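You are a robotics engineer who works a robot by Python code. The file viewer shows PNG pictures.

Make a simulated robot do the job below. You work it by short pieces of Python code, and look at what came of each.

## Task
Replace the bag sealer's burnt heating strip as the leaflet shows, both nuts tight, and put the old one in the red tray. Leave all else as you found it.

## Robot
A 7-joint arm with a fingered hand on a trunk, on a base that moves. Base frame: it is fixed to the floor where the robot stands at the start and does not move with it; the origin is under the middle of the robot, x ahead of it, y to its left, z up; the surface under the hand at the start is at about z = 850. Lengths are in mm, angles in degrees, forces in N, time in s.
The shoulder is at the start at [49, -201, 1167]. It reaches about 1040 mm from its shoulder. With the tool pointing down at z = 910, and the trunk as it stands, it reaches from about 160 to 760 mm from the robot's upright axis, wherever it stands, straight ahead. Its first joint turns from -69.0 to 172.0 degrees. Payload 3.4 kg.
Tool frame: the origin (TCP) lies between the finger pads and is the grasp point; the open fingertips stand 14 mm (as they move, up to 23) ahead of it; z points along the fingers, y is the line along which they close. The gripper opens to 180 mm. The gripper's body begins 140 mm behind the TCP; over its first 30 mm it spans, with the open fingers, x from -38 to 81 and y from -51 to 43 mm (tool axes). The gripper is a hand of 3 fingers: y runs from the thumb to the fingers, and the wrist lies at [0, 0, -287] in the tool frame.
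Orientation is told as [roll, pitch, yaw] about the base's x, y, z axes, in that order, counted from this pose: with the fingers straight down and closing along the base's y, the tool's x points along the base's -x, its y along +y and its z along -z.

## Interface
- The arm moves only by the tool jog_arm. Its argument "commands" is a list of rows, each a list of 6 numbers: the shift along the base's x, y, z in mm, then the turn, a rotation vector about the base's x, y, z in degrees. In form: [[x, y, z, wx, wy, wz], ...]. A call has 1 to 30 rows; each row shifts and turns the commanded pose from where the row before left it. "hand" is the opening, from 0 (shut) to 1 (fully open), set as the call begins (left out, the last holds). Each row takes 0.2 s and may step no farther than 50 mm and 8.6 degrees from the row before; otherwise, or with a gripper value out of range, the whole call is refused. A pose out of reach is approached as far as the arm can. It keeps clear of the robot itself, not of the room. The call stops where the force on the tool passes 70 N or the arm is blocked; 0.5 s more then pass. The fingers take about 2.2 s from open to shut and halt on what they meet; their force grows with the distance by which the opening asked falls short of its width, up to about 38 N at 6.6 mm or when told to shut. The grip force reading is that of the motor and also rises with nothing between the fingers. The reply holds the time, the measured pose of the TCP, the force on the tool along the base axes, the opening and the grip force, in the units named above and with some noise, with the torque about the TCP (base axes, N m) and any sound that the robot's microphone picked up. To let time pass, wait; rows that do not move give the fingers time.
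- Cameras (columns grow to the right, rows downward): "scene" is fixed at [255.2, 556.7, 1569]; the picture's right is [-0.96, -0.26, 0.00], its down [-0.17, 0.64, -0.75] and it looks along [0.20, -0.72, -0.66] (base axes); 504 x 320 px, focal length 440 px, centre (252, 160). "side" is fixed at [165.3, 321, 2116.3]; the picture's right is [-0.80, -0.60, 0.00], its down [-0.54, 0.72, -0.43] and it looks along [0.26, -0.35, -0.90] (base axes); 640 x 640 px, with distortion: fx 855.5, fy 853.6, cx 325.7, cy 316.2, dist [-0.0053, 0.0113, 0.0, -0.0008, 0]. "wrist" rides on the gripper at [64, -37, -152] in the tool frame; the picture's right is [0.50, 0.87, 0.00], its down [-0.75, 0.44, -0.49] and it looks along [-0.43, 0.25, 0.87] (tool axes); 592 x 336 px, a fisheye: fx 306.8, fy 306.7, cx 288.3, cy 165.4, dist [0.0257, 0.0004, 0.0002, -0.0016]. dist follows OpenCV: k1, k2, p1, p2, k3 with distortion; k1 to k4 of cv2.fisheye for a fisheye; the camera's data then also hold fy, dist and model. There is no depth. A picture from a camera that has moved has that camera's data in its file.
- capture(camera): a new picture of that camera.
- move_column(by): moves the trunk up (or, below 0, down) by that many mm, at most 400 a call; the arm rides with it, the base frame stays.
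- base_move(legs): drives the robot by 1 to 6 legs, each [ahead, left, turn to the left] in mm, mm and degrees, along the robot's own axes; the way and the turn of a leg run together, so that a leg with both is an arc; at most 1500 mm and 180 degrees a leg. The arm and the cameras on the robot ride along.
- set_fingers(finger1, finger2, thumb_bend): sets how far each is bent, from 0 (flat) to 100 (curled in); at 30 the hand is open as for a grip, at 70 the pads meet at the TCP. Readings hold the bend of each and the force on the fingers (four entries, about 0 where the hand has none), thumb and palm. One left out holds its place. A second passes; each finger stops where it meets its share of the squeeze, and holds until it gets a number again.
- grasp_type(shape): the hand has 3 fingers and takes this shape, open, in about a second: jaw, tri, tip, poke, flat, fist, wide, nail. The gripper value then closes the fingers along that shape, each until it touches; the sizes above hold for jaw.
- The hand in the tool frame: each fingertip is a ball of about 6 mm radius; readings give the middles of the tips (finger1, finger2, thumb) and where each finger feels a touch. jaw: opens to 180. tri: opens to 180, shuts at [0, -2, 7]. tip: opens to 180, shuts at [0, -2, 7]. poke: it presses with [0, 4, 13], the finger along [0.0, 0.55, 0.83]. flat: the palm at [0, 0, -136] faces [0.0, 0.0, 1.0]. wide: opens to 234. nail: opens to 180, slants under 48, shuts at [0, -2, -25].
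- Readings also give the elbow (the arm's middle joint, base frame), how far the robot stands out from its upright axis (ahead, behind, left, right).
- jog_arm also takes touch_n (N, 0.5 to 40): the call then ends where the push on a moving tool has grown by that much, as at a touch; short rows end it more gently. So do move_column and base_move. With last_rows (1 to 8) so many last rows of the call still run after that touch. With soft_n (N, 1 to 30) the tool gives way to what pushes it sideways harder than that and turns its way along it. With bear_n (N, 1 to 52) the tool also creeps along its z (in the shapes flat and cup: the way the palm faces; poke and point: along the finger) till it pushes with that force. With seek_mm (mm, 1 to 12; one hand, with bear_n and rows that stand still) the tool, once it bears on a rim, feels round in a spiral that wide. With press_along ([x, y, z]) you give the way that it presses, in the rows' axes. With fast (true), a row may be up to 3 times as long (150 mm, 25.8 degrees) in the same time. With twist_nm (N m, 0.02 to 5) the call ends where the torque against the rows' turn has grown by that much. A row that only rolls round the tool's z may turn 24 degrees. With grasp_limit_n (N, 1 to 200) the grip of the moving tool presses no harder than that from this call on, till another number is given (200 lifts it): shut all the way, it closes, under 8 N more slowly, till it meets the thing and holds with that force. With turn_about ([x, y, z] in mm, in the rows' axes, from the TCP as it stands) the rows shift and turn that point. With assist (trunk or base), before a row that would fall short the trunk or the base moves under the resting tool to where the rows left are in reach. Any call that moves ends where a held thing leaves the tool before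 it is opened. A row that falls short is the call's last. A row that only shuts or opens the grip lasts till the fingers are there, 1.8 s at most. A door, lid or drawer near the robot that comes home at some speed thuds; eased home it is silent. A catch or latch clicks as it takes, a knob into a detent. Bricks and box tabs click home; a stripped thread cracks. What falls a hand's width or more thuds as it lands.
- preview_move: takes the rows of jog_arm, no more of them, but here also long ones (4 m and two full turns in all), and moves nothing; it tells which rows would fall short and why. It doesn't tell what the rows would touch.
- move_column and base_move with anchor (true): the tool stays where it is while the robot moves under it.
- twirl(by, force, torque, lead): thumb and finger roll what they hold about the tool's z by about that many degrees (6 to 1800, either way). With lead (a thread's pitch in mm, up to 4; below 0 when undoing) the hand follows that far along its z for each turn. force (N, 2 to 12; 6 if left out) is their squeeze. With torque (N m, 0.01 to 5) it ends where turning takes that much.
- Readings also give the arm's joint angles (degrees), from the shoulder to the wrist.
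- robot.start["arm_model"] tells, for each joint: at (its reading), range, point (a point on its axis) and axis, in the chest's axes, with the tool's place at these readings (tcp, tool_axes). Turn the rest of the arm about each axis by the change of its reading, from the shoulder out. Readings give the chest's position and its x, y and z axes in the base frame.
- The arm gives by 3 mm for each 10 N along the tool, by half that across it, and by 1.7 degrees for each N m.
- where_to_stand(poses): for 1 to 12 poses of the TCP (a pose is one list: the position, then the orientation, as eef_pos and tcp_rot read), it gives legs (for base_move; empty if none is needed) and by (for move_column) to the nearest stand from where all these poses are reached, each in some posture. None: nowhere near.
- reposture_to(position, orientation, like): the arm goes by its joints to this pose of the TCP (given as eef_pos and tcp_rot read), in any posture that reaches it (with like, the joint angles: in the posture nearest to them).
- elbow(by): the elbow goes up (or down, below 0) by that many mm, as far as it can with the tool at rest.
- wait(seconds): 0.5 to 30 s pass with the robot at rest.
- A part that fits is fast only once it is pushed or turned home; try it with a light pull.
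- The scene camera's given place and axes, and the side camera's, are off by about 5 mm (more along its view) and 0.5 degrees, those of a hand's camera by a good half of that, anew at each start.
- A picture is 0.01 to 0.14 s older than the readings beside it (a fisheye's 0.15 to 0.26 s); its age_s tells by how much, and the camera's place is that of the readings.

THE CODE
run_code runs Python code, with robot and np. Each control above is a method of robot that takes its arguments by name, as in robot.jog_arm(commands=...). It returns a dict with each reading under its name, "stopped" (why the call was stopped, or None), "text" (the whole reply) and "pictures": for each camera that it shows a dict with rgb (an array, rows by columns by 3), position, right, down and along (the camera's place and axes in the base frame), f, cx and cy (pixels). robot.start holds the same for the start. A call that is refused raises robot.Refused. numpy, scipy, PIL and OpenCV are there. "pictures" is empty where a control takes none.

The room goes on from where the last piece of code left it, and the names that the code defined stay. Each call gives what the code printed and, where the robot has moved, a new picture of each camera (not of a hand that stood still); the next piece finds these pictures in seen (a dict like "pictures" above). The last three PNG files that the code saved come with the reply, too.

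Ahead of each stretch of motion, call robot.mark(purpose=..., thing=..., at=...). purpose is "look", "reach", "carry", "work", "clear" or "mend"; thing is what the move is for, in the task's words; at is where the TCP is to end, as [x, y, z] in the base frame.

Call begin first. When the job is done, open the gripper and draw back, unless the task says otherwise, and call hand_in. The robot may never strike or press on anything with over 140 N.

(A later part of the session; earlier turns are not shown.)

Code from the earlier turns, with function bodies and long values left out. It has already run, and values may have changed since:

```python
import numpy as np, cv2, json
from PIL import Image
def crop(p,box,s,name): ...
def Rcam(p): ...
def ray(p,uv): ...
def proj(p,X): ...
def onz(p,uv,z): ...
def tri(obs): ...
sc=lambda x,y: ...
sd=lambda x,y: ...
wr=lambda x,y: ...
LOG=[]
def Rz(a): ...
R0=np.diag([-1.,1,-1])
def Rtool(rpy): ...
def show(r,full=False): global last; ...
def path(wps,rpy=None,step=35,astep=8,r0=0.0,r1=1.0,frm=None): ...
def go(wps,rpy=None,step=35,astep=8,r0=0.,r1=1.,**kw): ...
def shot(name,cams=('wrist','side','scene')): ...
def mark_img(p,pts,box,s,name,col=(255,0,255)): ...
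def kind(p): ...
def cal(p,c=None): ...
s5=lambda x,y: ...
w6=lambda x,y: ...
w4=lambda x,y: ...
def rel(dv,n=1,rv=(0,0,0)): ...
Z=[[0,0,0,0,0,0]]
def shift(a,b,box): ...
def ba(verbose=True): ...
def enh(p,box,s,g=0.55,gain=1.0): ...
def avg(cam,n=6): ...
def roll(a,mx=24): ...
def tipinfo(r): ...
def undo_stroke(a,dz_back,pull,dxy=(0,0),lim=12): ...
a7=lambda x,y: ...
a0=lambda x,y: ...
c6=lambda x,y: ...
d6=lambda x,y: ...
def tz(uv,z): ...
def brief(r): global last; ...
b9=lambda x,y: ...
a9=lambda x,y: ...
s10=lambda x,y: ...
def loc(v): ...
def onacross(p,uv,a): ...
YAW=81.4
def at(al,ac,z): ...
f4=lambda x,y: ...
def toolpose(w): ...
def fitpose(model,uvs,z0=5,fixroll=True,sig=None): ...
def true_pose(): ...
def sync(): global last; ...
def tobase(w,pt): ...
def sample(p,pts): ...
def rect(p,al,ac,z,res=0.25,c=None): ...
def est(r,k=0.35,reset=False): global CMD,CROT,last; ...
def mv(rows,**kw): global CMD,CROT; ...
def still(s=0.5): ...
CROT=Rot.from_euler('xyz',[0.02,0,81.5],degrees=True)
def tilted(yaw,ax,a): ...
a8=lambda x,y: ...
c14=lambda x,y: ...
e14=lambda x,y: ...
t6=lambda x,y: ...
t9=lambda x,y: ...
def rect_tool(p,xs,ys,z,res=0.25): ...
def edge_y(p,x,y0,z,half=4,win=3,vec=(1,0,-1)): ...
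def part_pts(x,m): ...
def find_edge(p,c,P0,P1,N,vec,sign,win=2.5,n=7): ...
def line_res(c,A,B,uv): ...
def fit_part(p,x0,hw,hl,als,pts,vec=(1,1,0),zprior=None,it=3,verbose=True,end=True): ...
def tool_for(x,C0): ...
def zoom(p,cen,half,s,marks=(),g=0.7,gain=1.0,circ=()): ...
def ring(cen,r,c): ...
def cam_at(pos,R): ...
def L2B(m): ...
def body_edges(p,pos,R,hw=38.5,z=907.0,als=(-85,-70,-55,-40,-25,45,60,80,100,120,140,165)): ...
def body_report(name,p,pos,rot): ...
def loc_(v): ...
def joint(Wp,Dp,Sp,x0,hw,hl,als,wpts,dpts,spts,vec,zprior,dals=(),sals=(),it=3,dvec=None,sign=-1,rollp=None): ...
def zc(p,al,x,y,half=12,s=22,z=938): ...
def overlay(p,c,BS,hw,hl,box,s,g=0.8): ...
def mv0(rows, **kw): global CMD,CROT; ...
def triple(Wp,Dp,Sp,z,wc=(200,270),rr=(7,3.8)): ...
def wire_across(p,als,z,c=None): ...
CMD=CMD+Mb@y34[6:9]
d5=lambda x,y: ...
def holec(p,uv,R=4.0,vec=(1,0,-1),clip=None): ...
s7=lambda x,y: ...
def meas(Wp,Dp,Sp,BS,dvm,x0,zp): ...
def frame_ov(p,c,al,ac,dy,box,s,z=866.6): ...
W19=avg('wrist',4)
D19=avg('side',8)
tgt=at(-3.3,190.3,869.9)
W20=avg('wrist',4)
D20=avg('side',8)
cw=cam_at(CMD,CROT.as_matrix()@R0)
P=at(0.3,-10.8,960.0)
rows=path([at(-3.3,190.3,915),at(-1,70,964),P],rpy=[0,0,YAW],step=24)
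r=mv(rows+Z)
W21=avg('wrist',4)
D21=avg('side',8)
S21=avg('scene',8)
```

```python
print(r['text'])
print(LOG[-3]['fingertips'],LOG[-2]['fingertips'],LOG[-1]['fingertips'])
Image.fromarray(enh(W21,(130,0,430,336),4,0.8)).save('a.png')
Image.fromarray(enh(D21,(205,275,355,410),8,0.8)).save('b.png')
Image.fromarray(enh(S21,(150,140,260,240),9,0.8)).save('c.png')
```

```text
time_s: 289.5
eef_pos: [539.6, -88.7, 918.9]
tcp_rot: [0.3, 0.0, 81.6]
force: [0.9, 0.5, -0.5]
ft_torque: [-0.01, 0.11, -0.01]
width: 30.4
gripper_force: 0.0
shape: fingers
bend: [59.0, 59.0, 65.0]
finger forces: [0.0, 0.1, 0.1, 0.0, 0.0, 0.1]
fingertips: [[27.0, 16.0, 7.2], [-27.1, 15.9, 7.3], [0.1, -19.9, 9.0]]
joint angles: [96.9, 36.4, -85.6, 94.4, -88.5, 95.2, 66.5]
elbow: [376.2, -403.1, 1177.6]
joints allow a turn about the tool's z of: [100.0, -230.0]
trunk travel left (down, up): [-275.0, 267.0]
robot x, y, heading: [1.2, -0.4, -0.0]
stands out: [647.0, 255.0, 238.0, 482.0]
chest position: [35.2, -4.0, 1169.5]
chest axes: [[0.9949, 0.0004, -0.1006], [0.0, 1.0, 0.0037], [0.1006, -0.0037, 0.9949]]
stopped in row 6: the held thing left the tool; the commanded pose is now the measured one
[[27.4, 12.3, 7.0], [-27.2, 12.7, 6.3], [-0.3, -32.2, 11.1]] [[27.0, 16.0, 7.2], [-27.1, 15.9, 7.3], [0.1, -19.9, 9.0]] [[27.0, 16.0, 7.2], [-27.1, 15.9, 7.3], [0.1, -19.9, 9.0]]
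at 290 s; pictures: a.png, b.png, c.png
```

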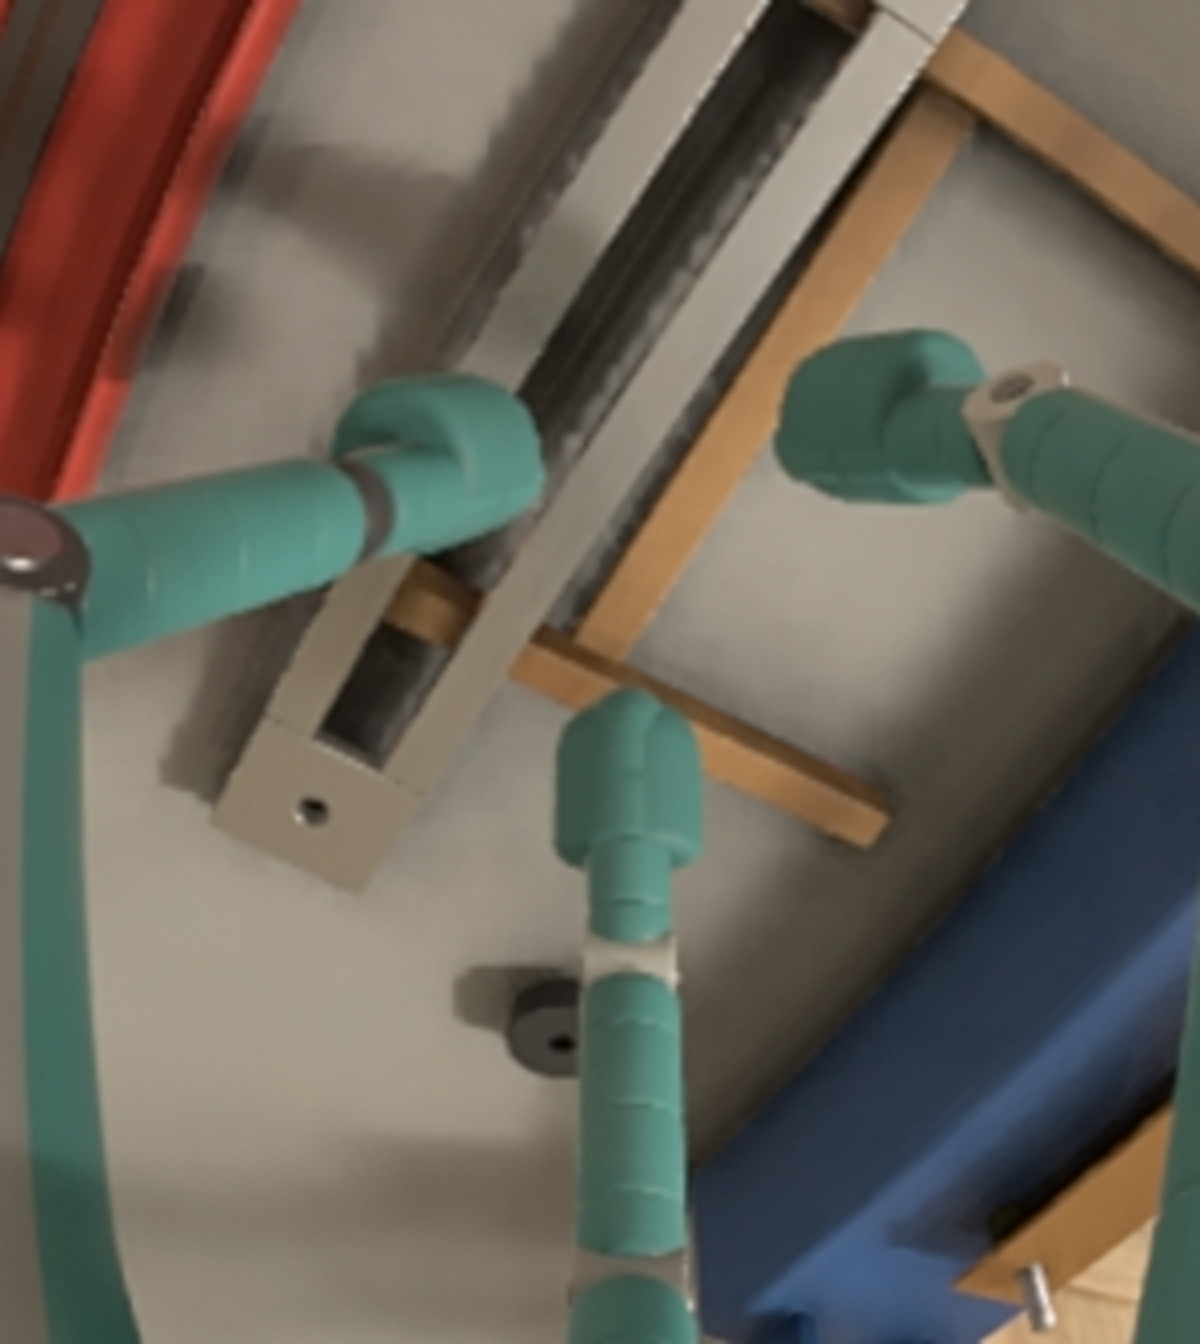

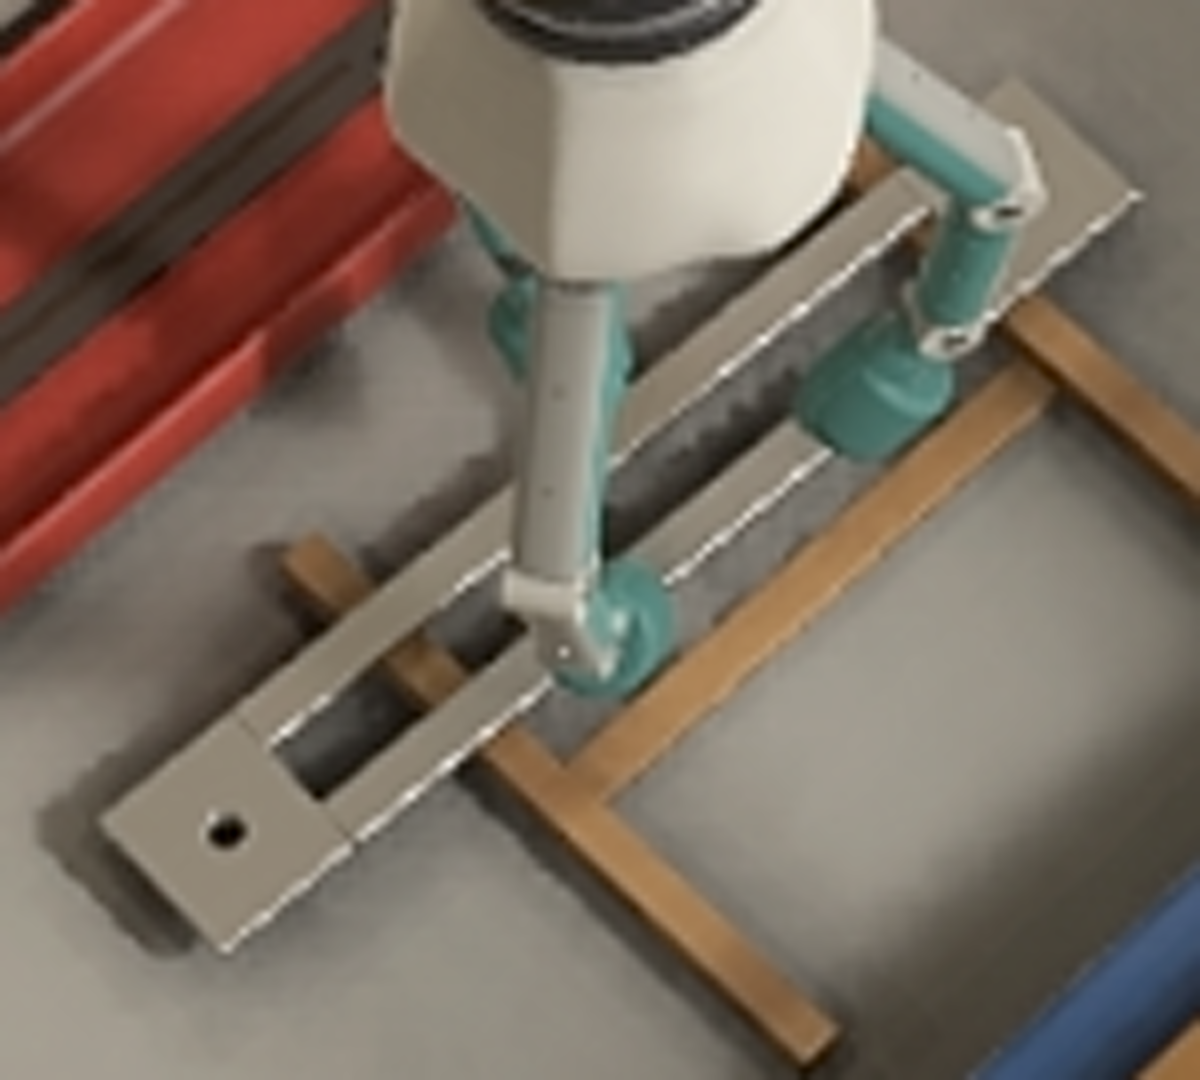

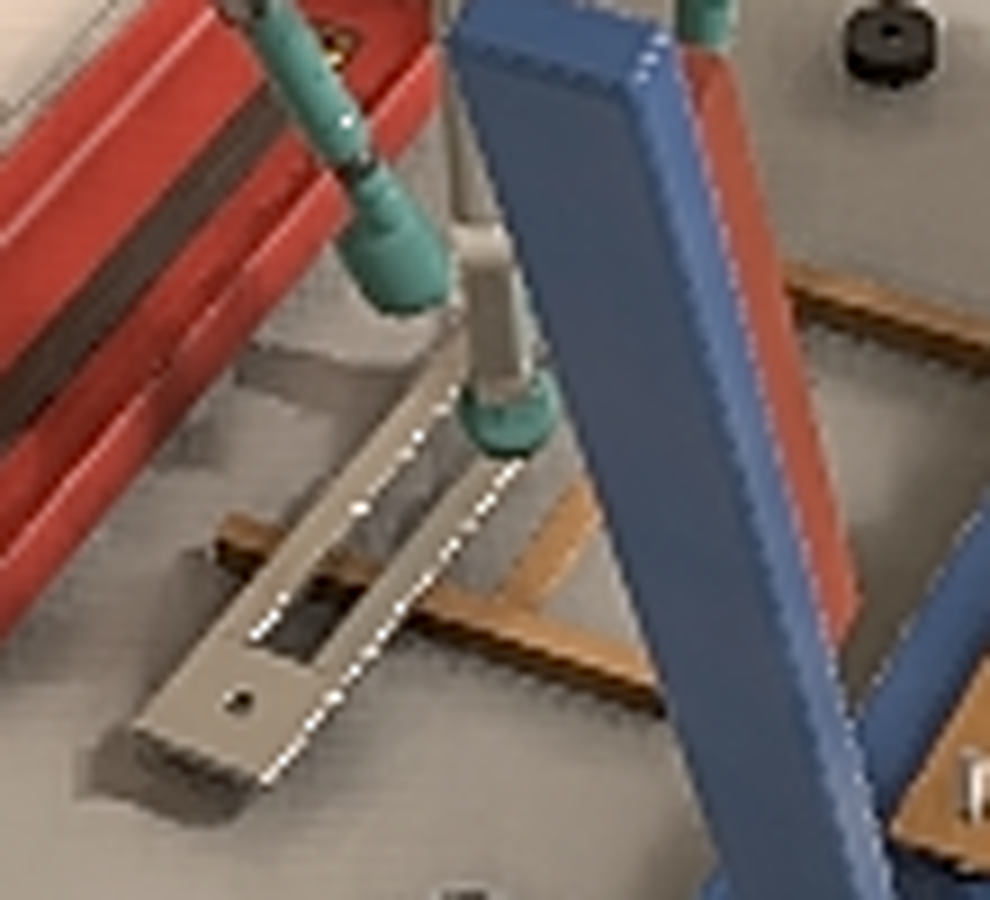

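```python
d8=lambda x,y:(x/8+205,y/8+275); s9=lambda x,y:(x/9+150,y/9+140)
cd=cal(D21); cs=cal(S21); cw=cam_at(CMD,CROT.as_matrix()@R0)
def trn(obs):
    A=np.zeros((3,3)); b=np.zeros(3)
    for c,uv in obs:
        o,d=ray(c,uv); d=d/np.linalg.norm(d); M=np.eye(3)-np.outer(d,d); A+=M; b+=M@o
    X=np.linalg.solve(A,b); return loc_(X).round(1),[np.round(proj(c,X)-uv,1).tolist() for c,uv in obs]
print('hole A',trn([(cd,d8(226,831)),(cs,s9(239,702)),(cw,f4(311,810))]))
for nm,q in [('holeA',(226,831)),('A+',(100,823)),('A-',(226,950)),('B+',(1011,76)),('B-',(1140,194))]: print(nm,loc_(onz(cd,d8(*q),866.6)).round(1))
print('crossbar/bar A junction -side',trn([(cd,d8(607,803)),(cw,f4(622,661)),(cs,s9(541,606))]))
print('crossbar/bar A junction +side',trn([(cd,d8(565,767)),(cw,f4(577,640)),(cs,s9(497,595))]))
print('crossbar/bar B junction -side',trn([(cd,d8(1052,392)),(cw,f4(975,125))]))
print('bar A end',trn([(cd,d8(840,1027)),(cw,f4(891,819))]))
Image.fromarray(enh(W21,(240,130,370,230),9,0.8)).save('a.png')
Image.fromarray(enh(W21,(320,0,460,90),9,0.8)).save('b.png')
```

```text
hole A (array([101.9, 187.5, 868.2]), [[0.1, -0.2], [0.1, 0.1], [-0.3, 0.1]])
holeA [101.8 188.  866.6]
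A+ [118.  206.6 866.6]
A- [118.4 169.7 866.6]
B+ [-124.6  197.5  866.6]
B- [-123.9  159.7  866.6]
crossbar/bar A junction -side (array([ 41.4, 143. , 858.6]), [[0.6, -1.0], [2.2, 0.8], [-1.0, 0.7]])
crossbar/bar A junction +side (array([ 42.1, 154. , 858.6]), [[0.7, -0.9], [1.1, 0.8], [-0.7, 0.6]])
crossbar/bar B junction -side (array([-82.8, 144.2, 856.6]), [[-0.0, 0.0], [0.1, -0.1]])
bar A end (array([ 44.7,  75.4, 863.6]), [[0.1, -0.0], [-0.0, -0.0]])
at 290 s; pictures: a.png, b.png
```

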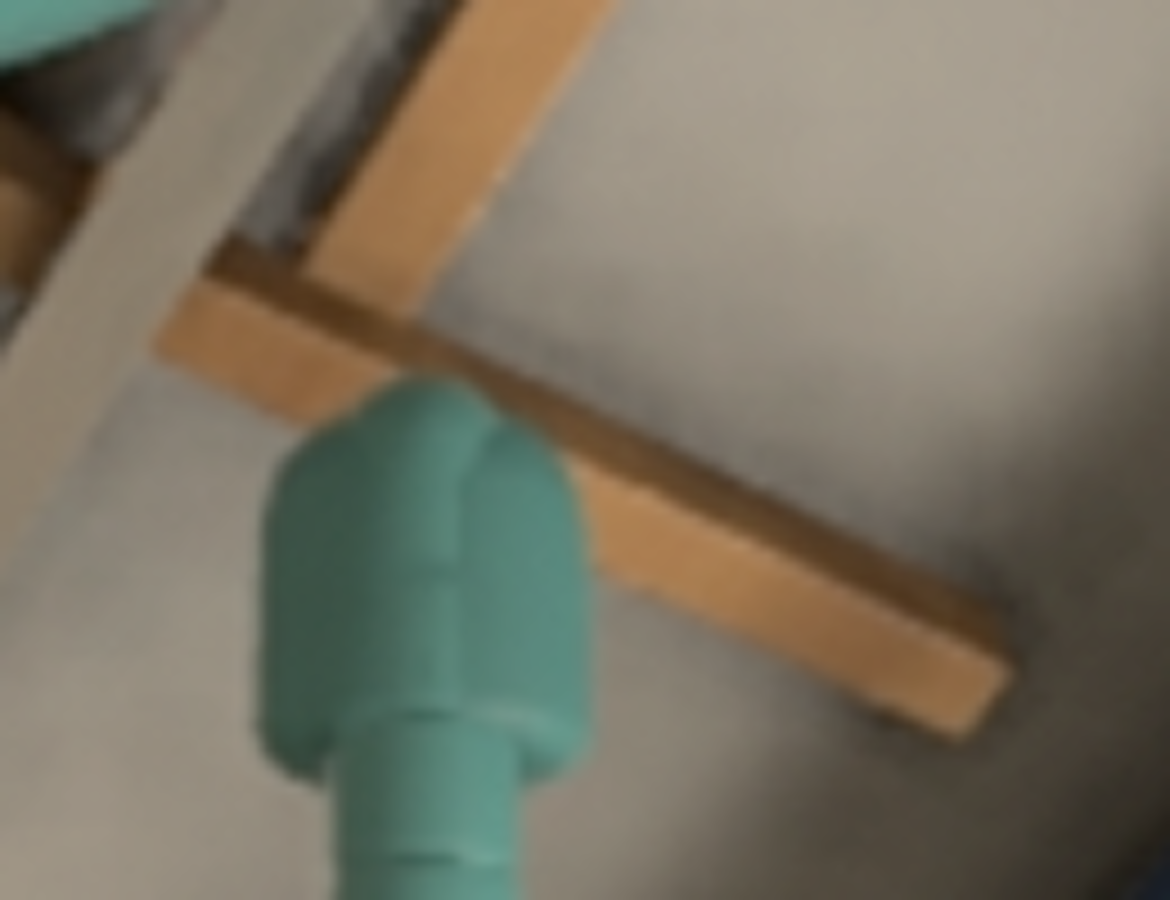

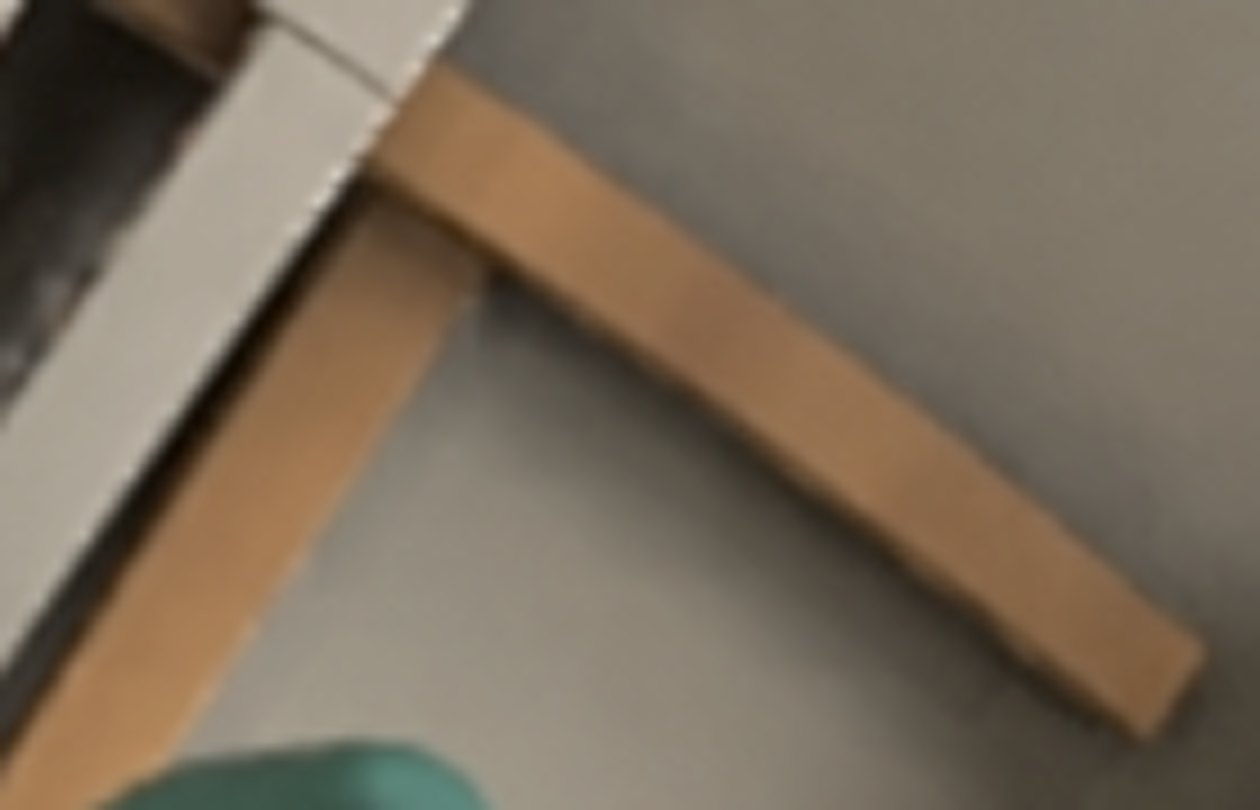

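```python
tgt=at(-2.6,174.4,871.7)
robot.mark(purpose='mend',thing='metal frame',at=[float(v) for v in tgt.round(1)])
r=mv(path([tgt+[0,0,14]],rpy=[0,0,YAW-2.26],step=12)+Z*2,hand=0.37)
print(r['shape'],r['fingertips'])
W=avg('wrist',3); cw=cam_at(CMD,CROT.as_matrix()@R0)
Image.fromarray(frame_ov(W,cw,-2.8,183.2,-2.26,(130,0,430,336),4,z=867.4)).save('a.png')
```

```text
est [ -2.6 174.5 885.9] [-0.06  0.01 79.19] read [ -2.7 175.4 886.9] cam [ -2.5 174.  885.5] F [-0.15, 0.35, 0.16] T [0.01, 0.02, 0.01] w 66.1 ff [0.0, 0.0, 0.0, 0.1, 0.0, 0.0]  
tip [[34.0, 20.3, 7.0], [-34.3, 19.6, 6.9], [-0.6, -38.8, 7.0]]
at 291 s; pictures: scene, wrist, side, a.png
```

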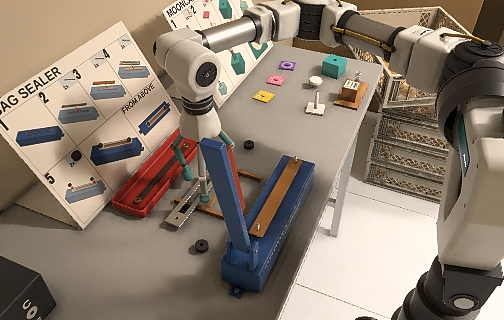

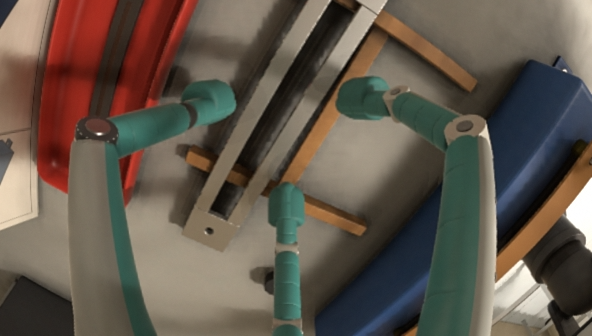

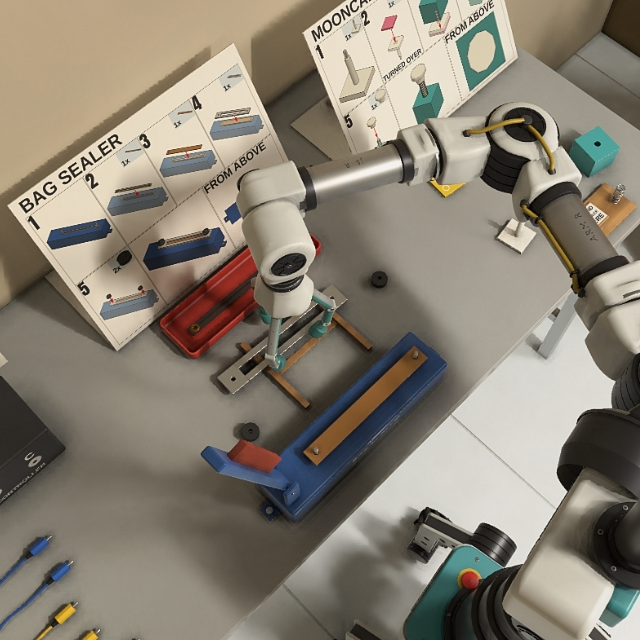

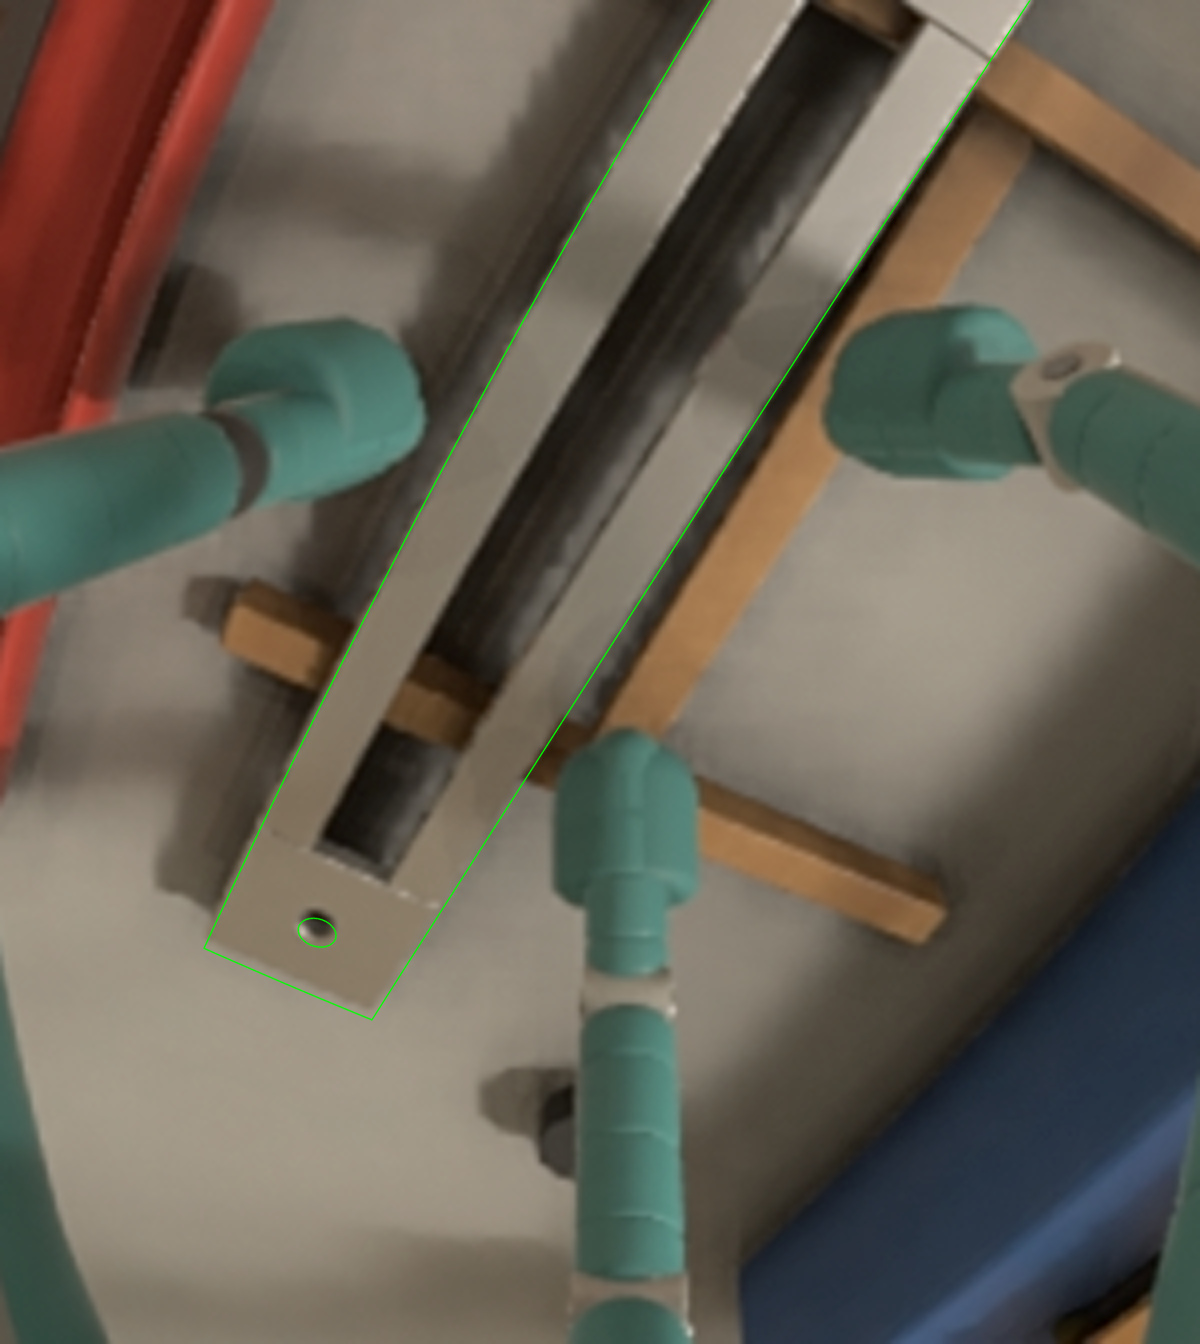

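```python
tgt=at(-2.8,174.5,871.0)
r=mv0(rel(tgt-CMD,2)+Z)
r=mv0(Z*12,hand=0,grasp_limit_n=4)
print(r['fingertips'],r.get('touch'))
r=robot.wait(seconds=0.5); est(r,k=0); print(r['fingertips'],r['bend'],r.get('touch'))
W22=avg('wrist',4); D22=avg('side',8)
cw=cam_at(CMD,CROT.as_matrix()@R0)
Image.fromarray(frame_ov(W22,cw,-2.8,183.2,-2.26,(130,0,430,336),4)).save('a.png')
Image.fromarray(frame_ov(D22,cal(D22),-2.8,183.2,-2.26,(205,275,355,410),8,z=867.4)).save('b.png')
```

```text
est [ -2.8 174.5 871. ] [-0.06  0.01 79.19] read [ -3.6 173.8 870.9] cam [ -2.5 174.2 871. ] F [-0.4, 0.6, -0.5] T [0.03, 0.02, 0.03] w 66.1 ff [0.1, 0.0, 0.0, 0.1, 0.0, 0.0]  
  est [ -2.8 174.5 871. ] [-0.06  0.01 79.19] read [ -3.6 173.9 870.7] cam [ -2.6 174.3 870.8] F [0.06, 0.16, -0.04] T [0.01, 0.03, 0.02] w 48.1 ff [3.2, 2.8, 0.0, 0.0, 6.0, 0.0]  
[[23.2, 14.6, 6.4], [-22.9, 14.9, 7.5], [0.0, -31.8, 6.6]] [[23.1, 9.9, 7.2], [-22.8, 10.0, 7.4], [0.3, -28.4, 7.5]]
  est [ -2.8 174.5 871. ] [-0.06  0.01 79.19] read [ -3.6 173.9 870.7] cam [ -2.6 174.3 870.8] F [-0.23, 0.2, 0.02] T [0.02, -0.01, 0.0] w 48.1 ff [3.2, 2.8, 0.0, 0.0, 6.1, 0.0]  
[[23.2, 14.6, 6.4], [-22.9, 14.9, 7.5], [0.0, -31.8, 6.6]] [61.0, 61.0, 58.0] [[22.5, 9.7, 6.5], [-22.4, 10.1, 6.5], [0.0, -27.6, 6.1]]
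at 296 s; pictures: scene, wrist, side, a.png, b.png
```

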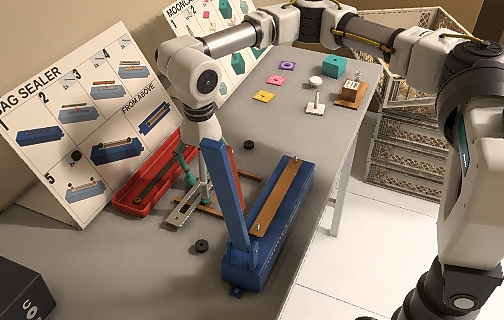

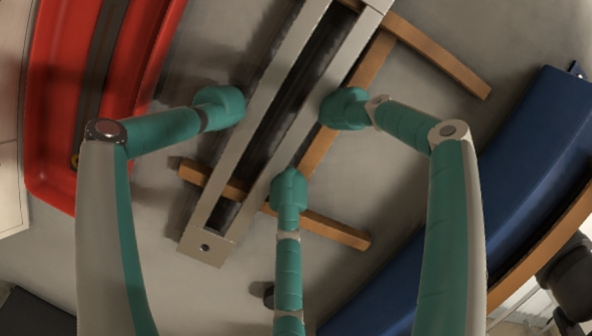

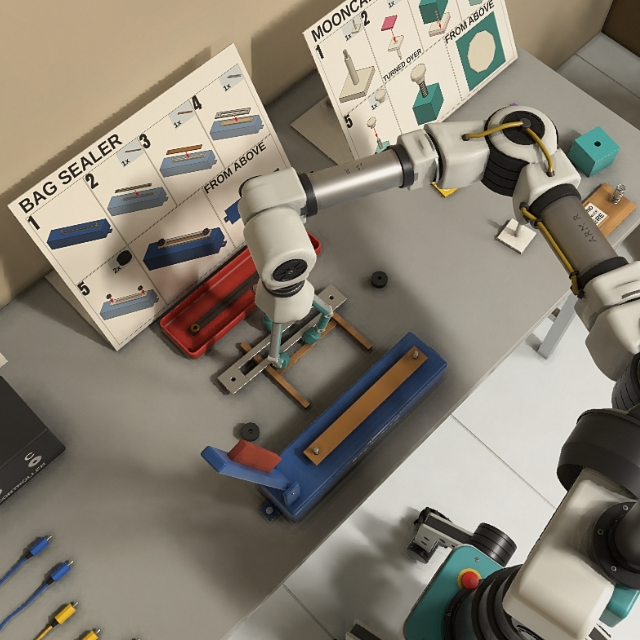

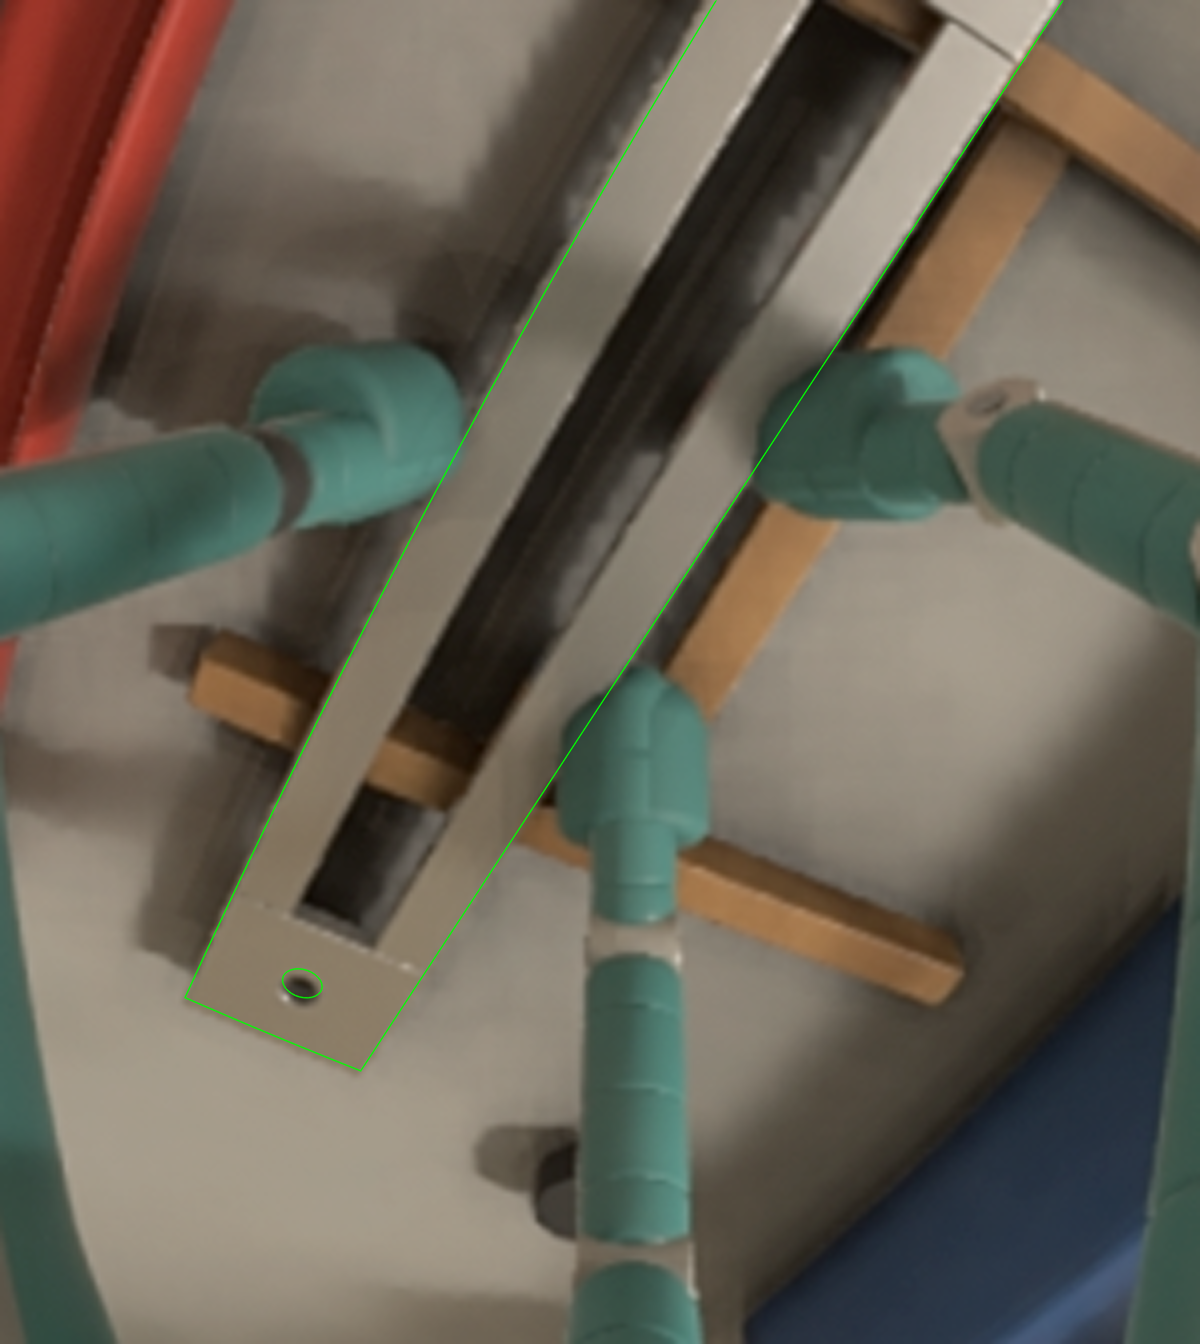

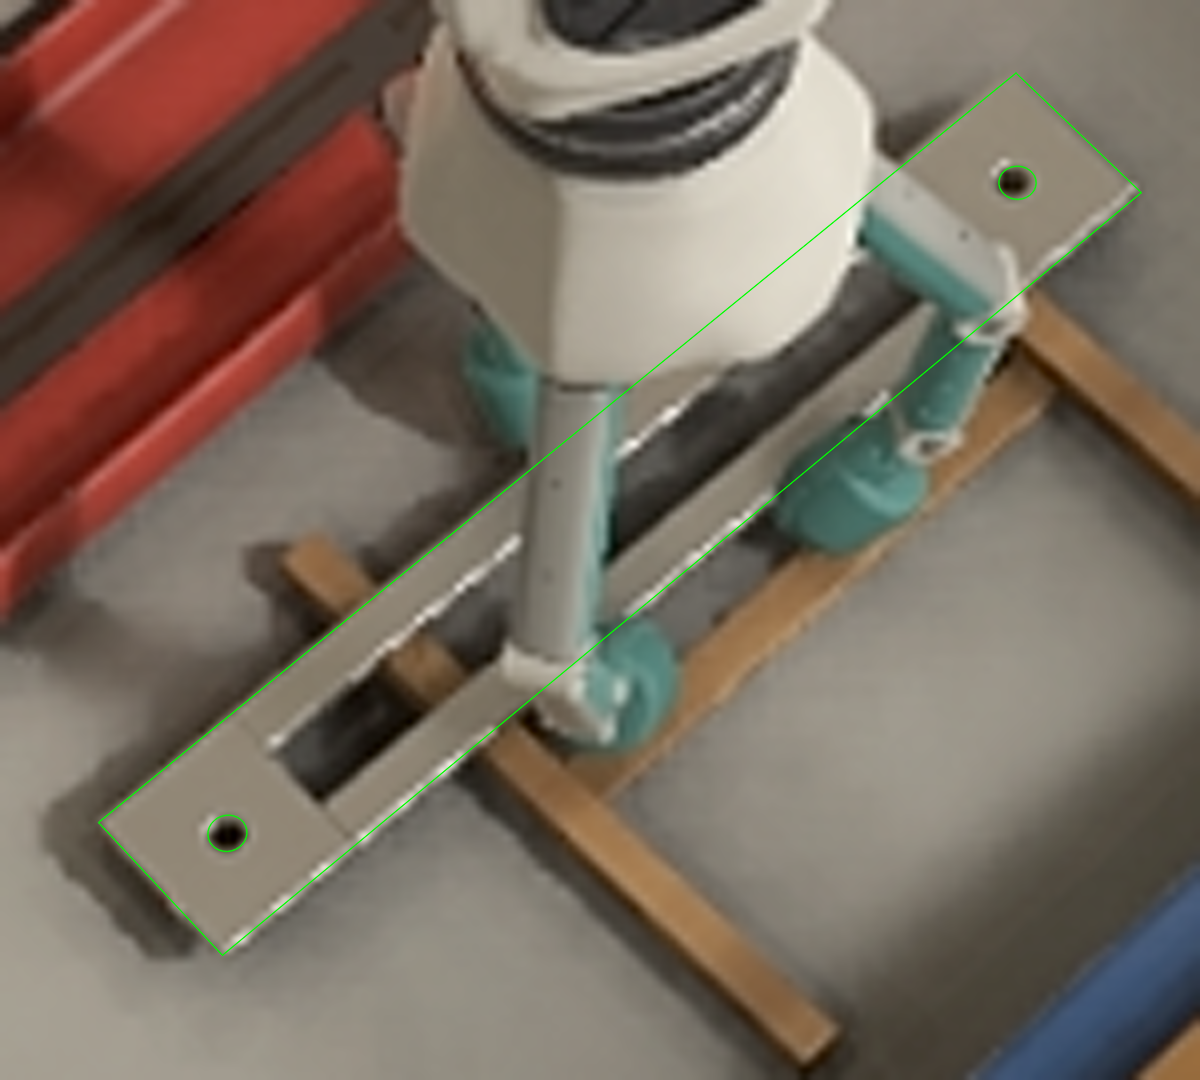

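```python
robot.mark(purpose='carry',thing='metal frame',at=[float(v) for v in at(0.2,-9.2,933.3).round(1)])
r=mv0(rel([0,0,10],2)+Z*3)
print(r['fingertips'],r.get('touch'))
W23=avg('wrist',4)
Image.fromarray(enh(W23,(130,0,430,336),4,0.8)).save('a.png')
```

```text
est [ -2.8 174.5 881. ] [-0.06  0.01 79.19] read [ -2.8 175.1 881.1] cam [ -2.6 174.8 881.1] F [-0.17, -0.24, -0.76] T [0.05, 0.02, 0.02] w 48.1 ff [3.3, 2.8, 0.1, 0.0, 6.0, 0.0]  
[[23.2, 14.6, 6.4], [-22.9, 14.9, 7.5], [0.0, -31.8, 6.6]] [[22.2, 9.1, 6.6], [-22.7, 10.1, 6.9], [-0.4, -27.8, 7.2]]
at 297 s; pictures: scene, wrist, side, a.png
```

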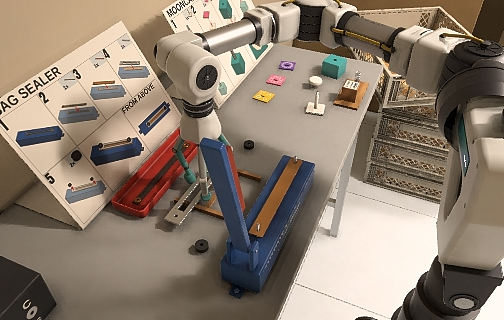

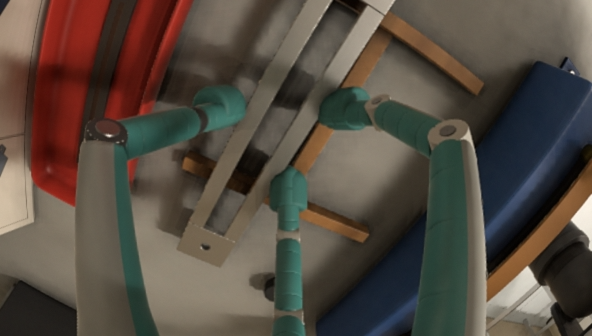

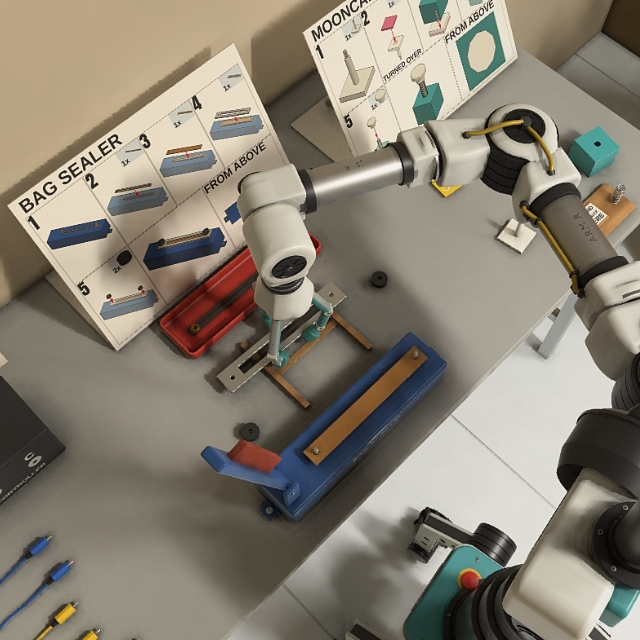

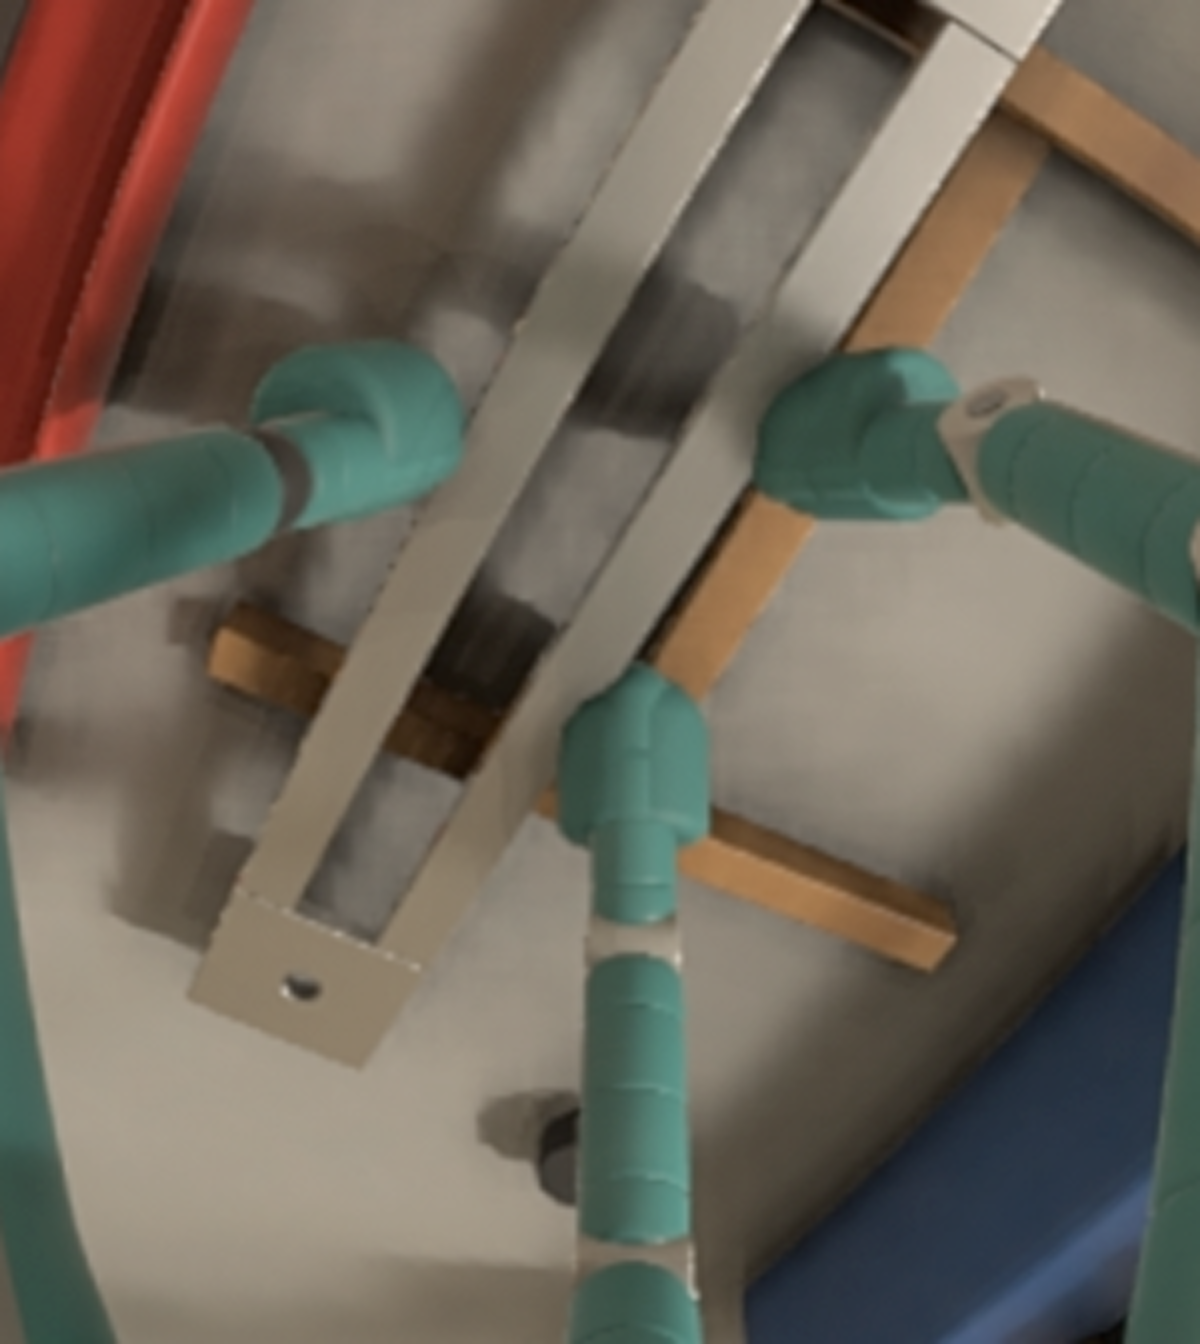

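```python
P=at(0.2,-9.6,960.0)
rows=path([at(-2.6,160,903),at(-1,62,962),P],rpy=[0,0,YAW],step=18)
print(len(rows))
r=mv(rows+Z)
still(); W24=avg('wrist',4); D24=avg('side',8); S24=avg('scene',8)
print(r['fingertips'],r.get('touch'))
Image.fromarray(enh(W24,(130,0,430,336),4,0.8)).save('a.png')
Image.fromarray(enh(D24,(290,300,470,480),6,0.8)).save('b.png')
Image.fromarray(enh(S24,(220,120,330,260),7,0.8)).save('c.png')
```

```text
16
  est [ -0.2  -9.5 960.8] [-0.06 -0.04 81.34] read [ -1.2  -9.4 961.9] cam [ -0.9  -9.  962.6] F [0.1, 0.5, -1.1] T [0.0, -0.01, 0.0] w 48.1 ff [3.1, 3.0, 0.1, 0.0, 6.0, 0.0]  
  est [ -0.2  -9.5 960.8] [-0.06 -0.04 81.34] read [ -1.   -9.7 961.7] cam [ -0.8  -9.1 962.5] F [-0.57, -0.17, -1.09] T [-0.03, -0.01, 0.0] w 48.1 ff [3.2, 2.9, 0.0, 0.0, 6.0, 0.1]  
[[23.2, 14.6, 6.4], [-22.9, 14.9, 7.5], [0.0, -31.8, 6.6]] [[23.2, 10.1, 7.8], [-23.3, 9.8, 7.7], [-0.3, -27.8, 7.3]]
at 301 s; pictures: scene, wrist, side, a.png, b.png, c.png
```

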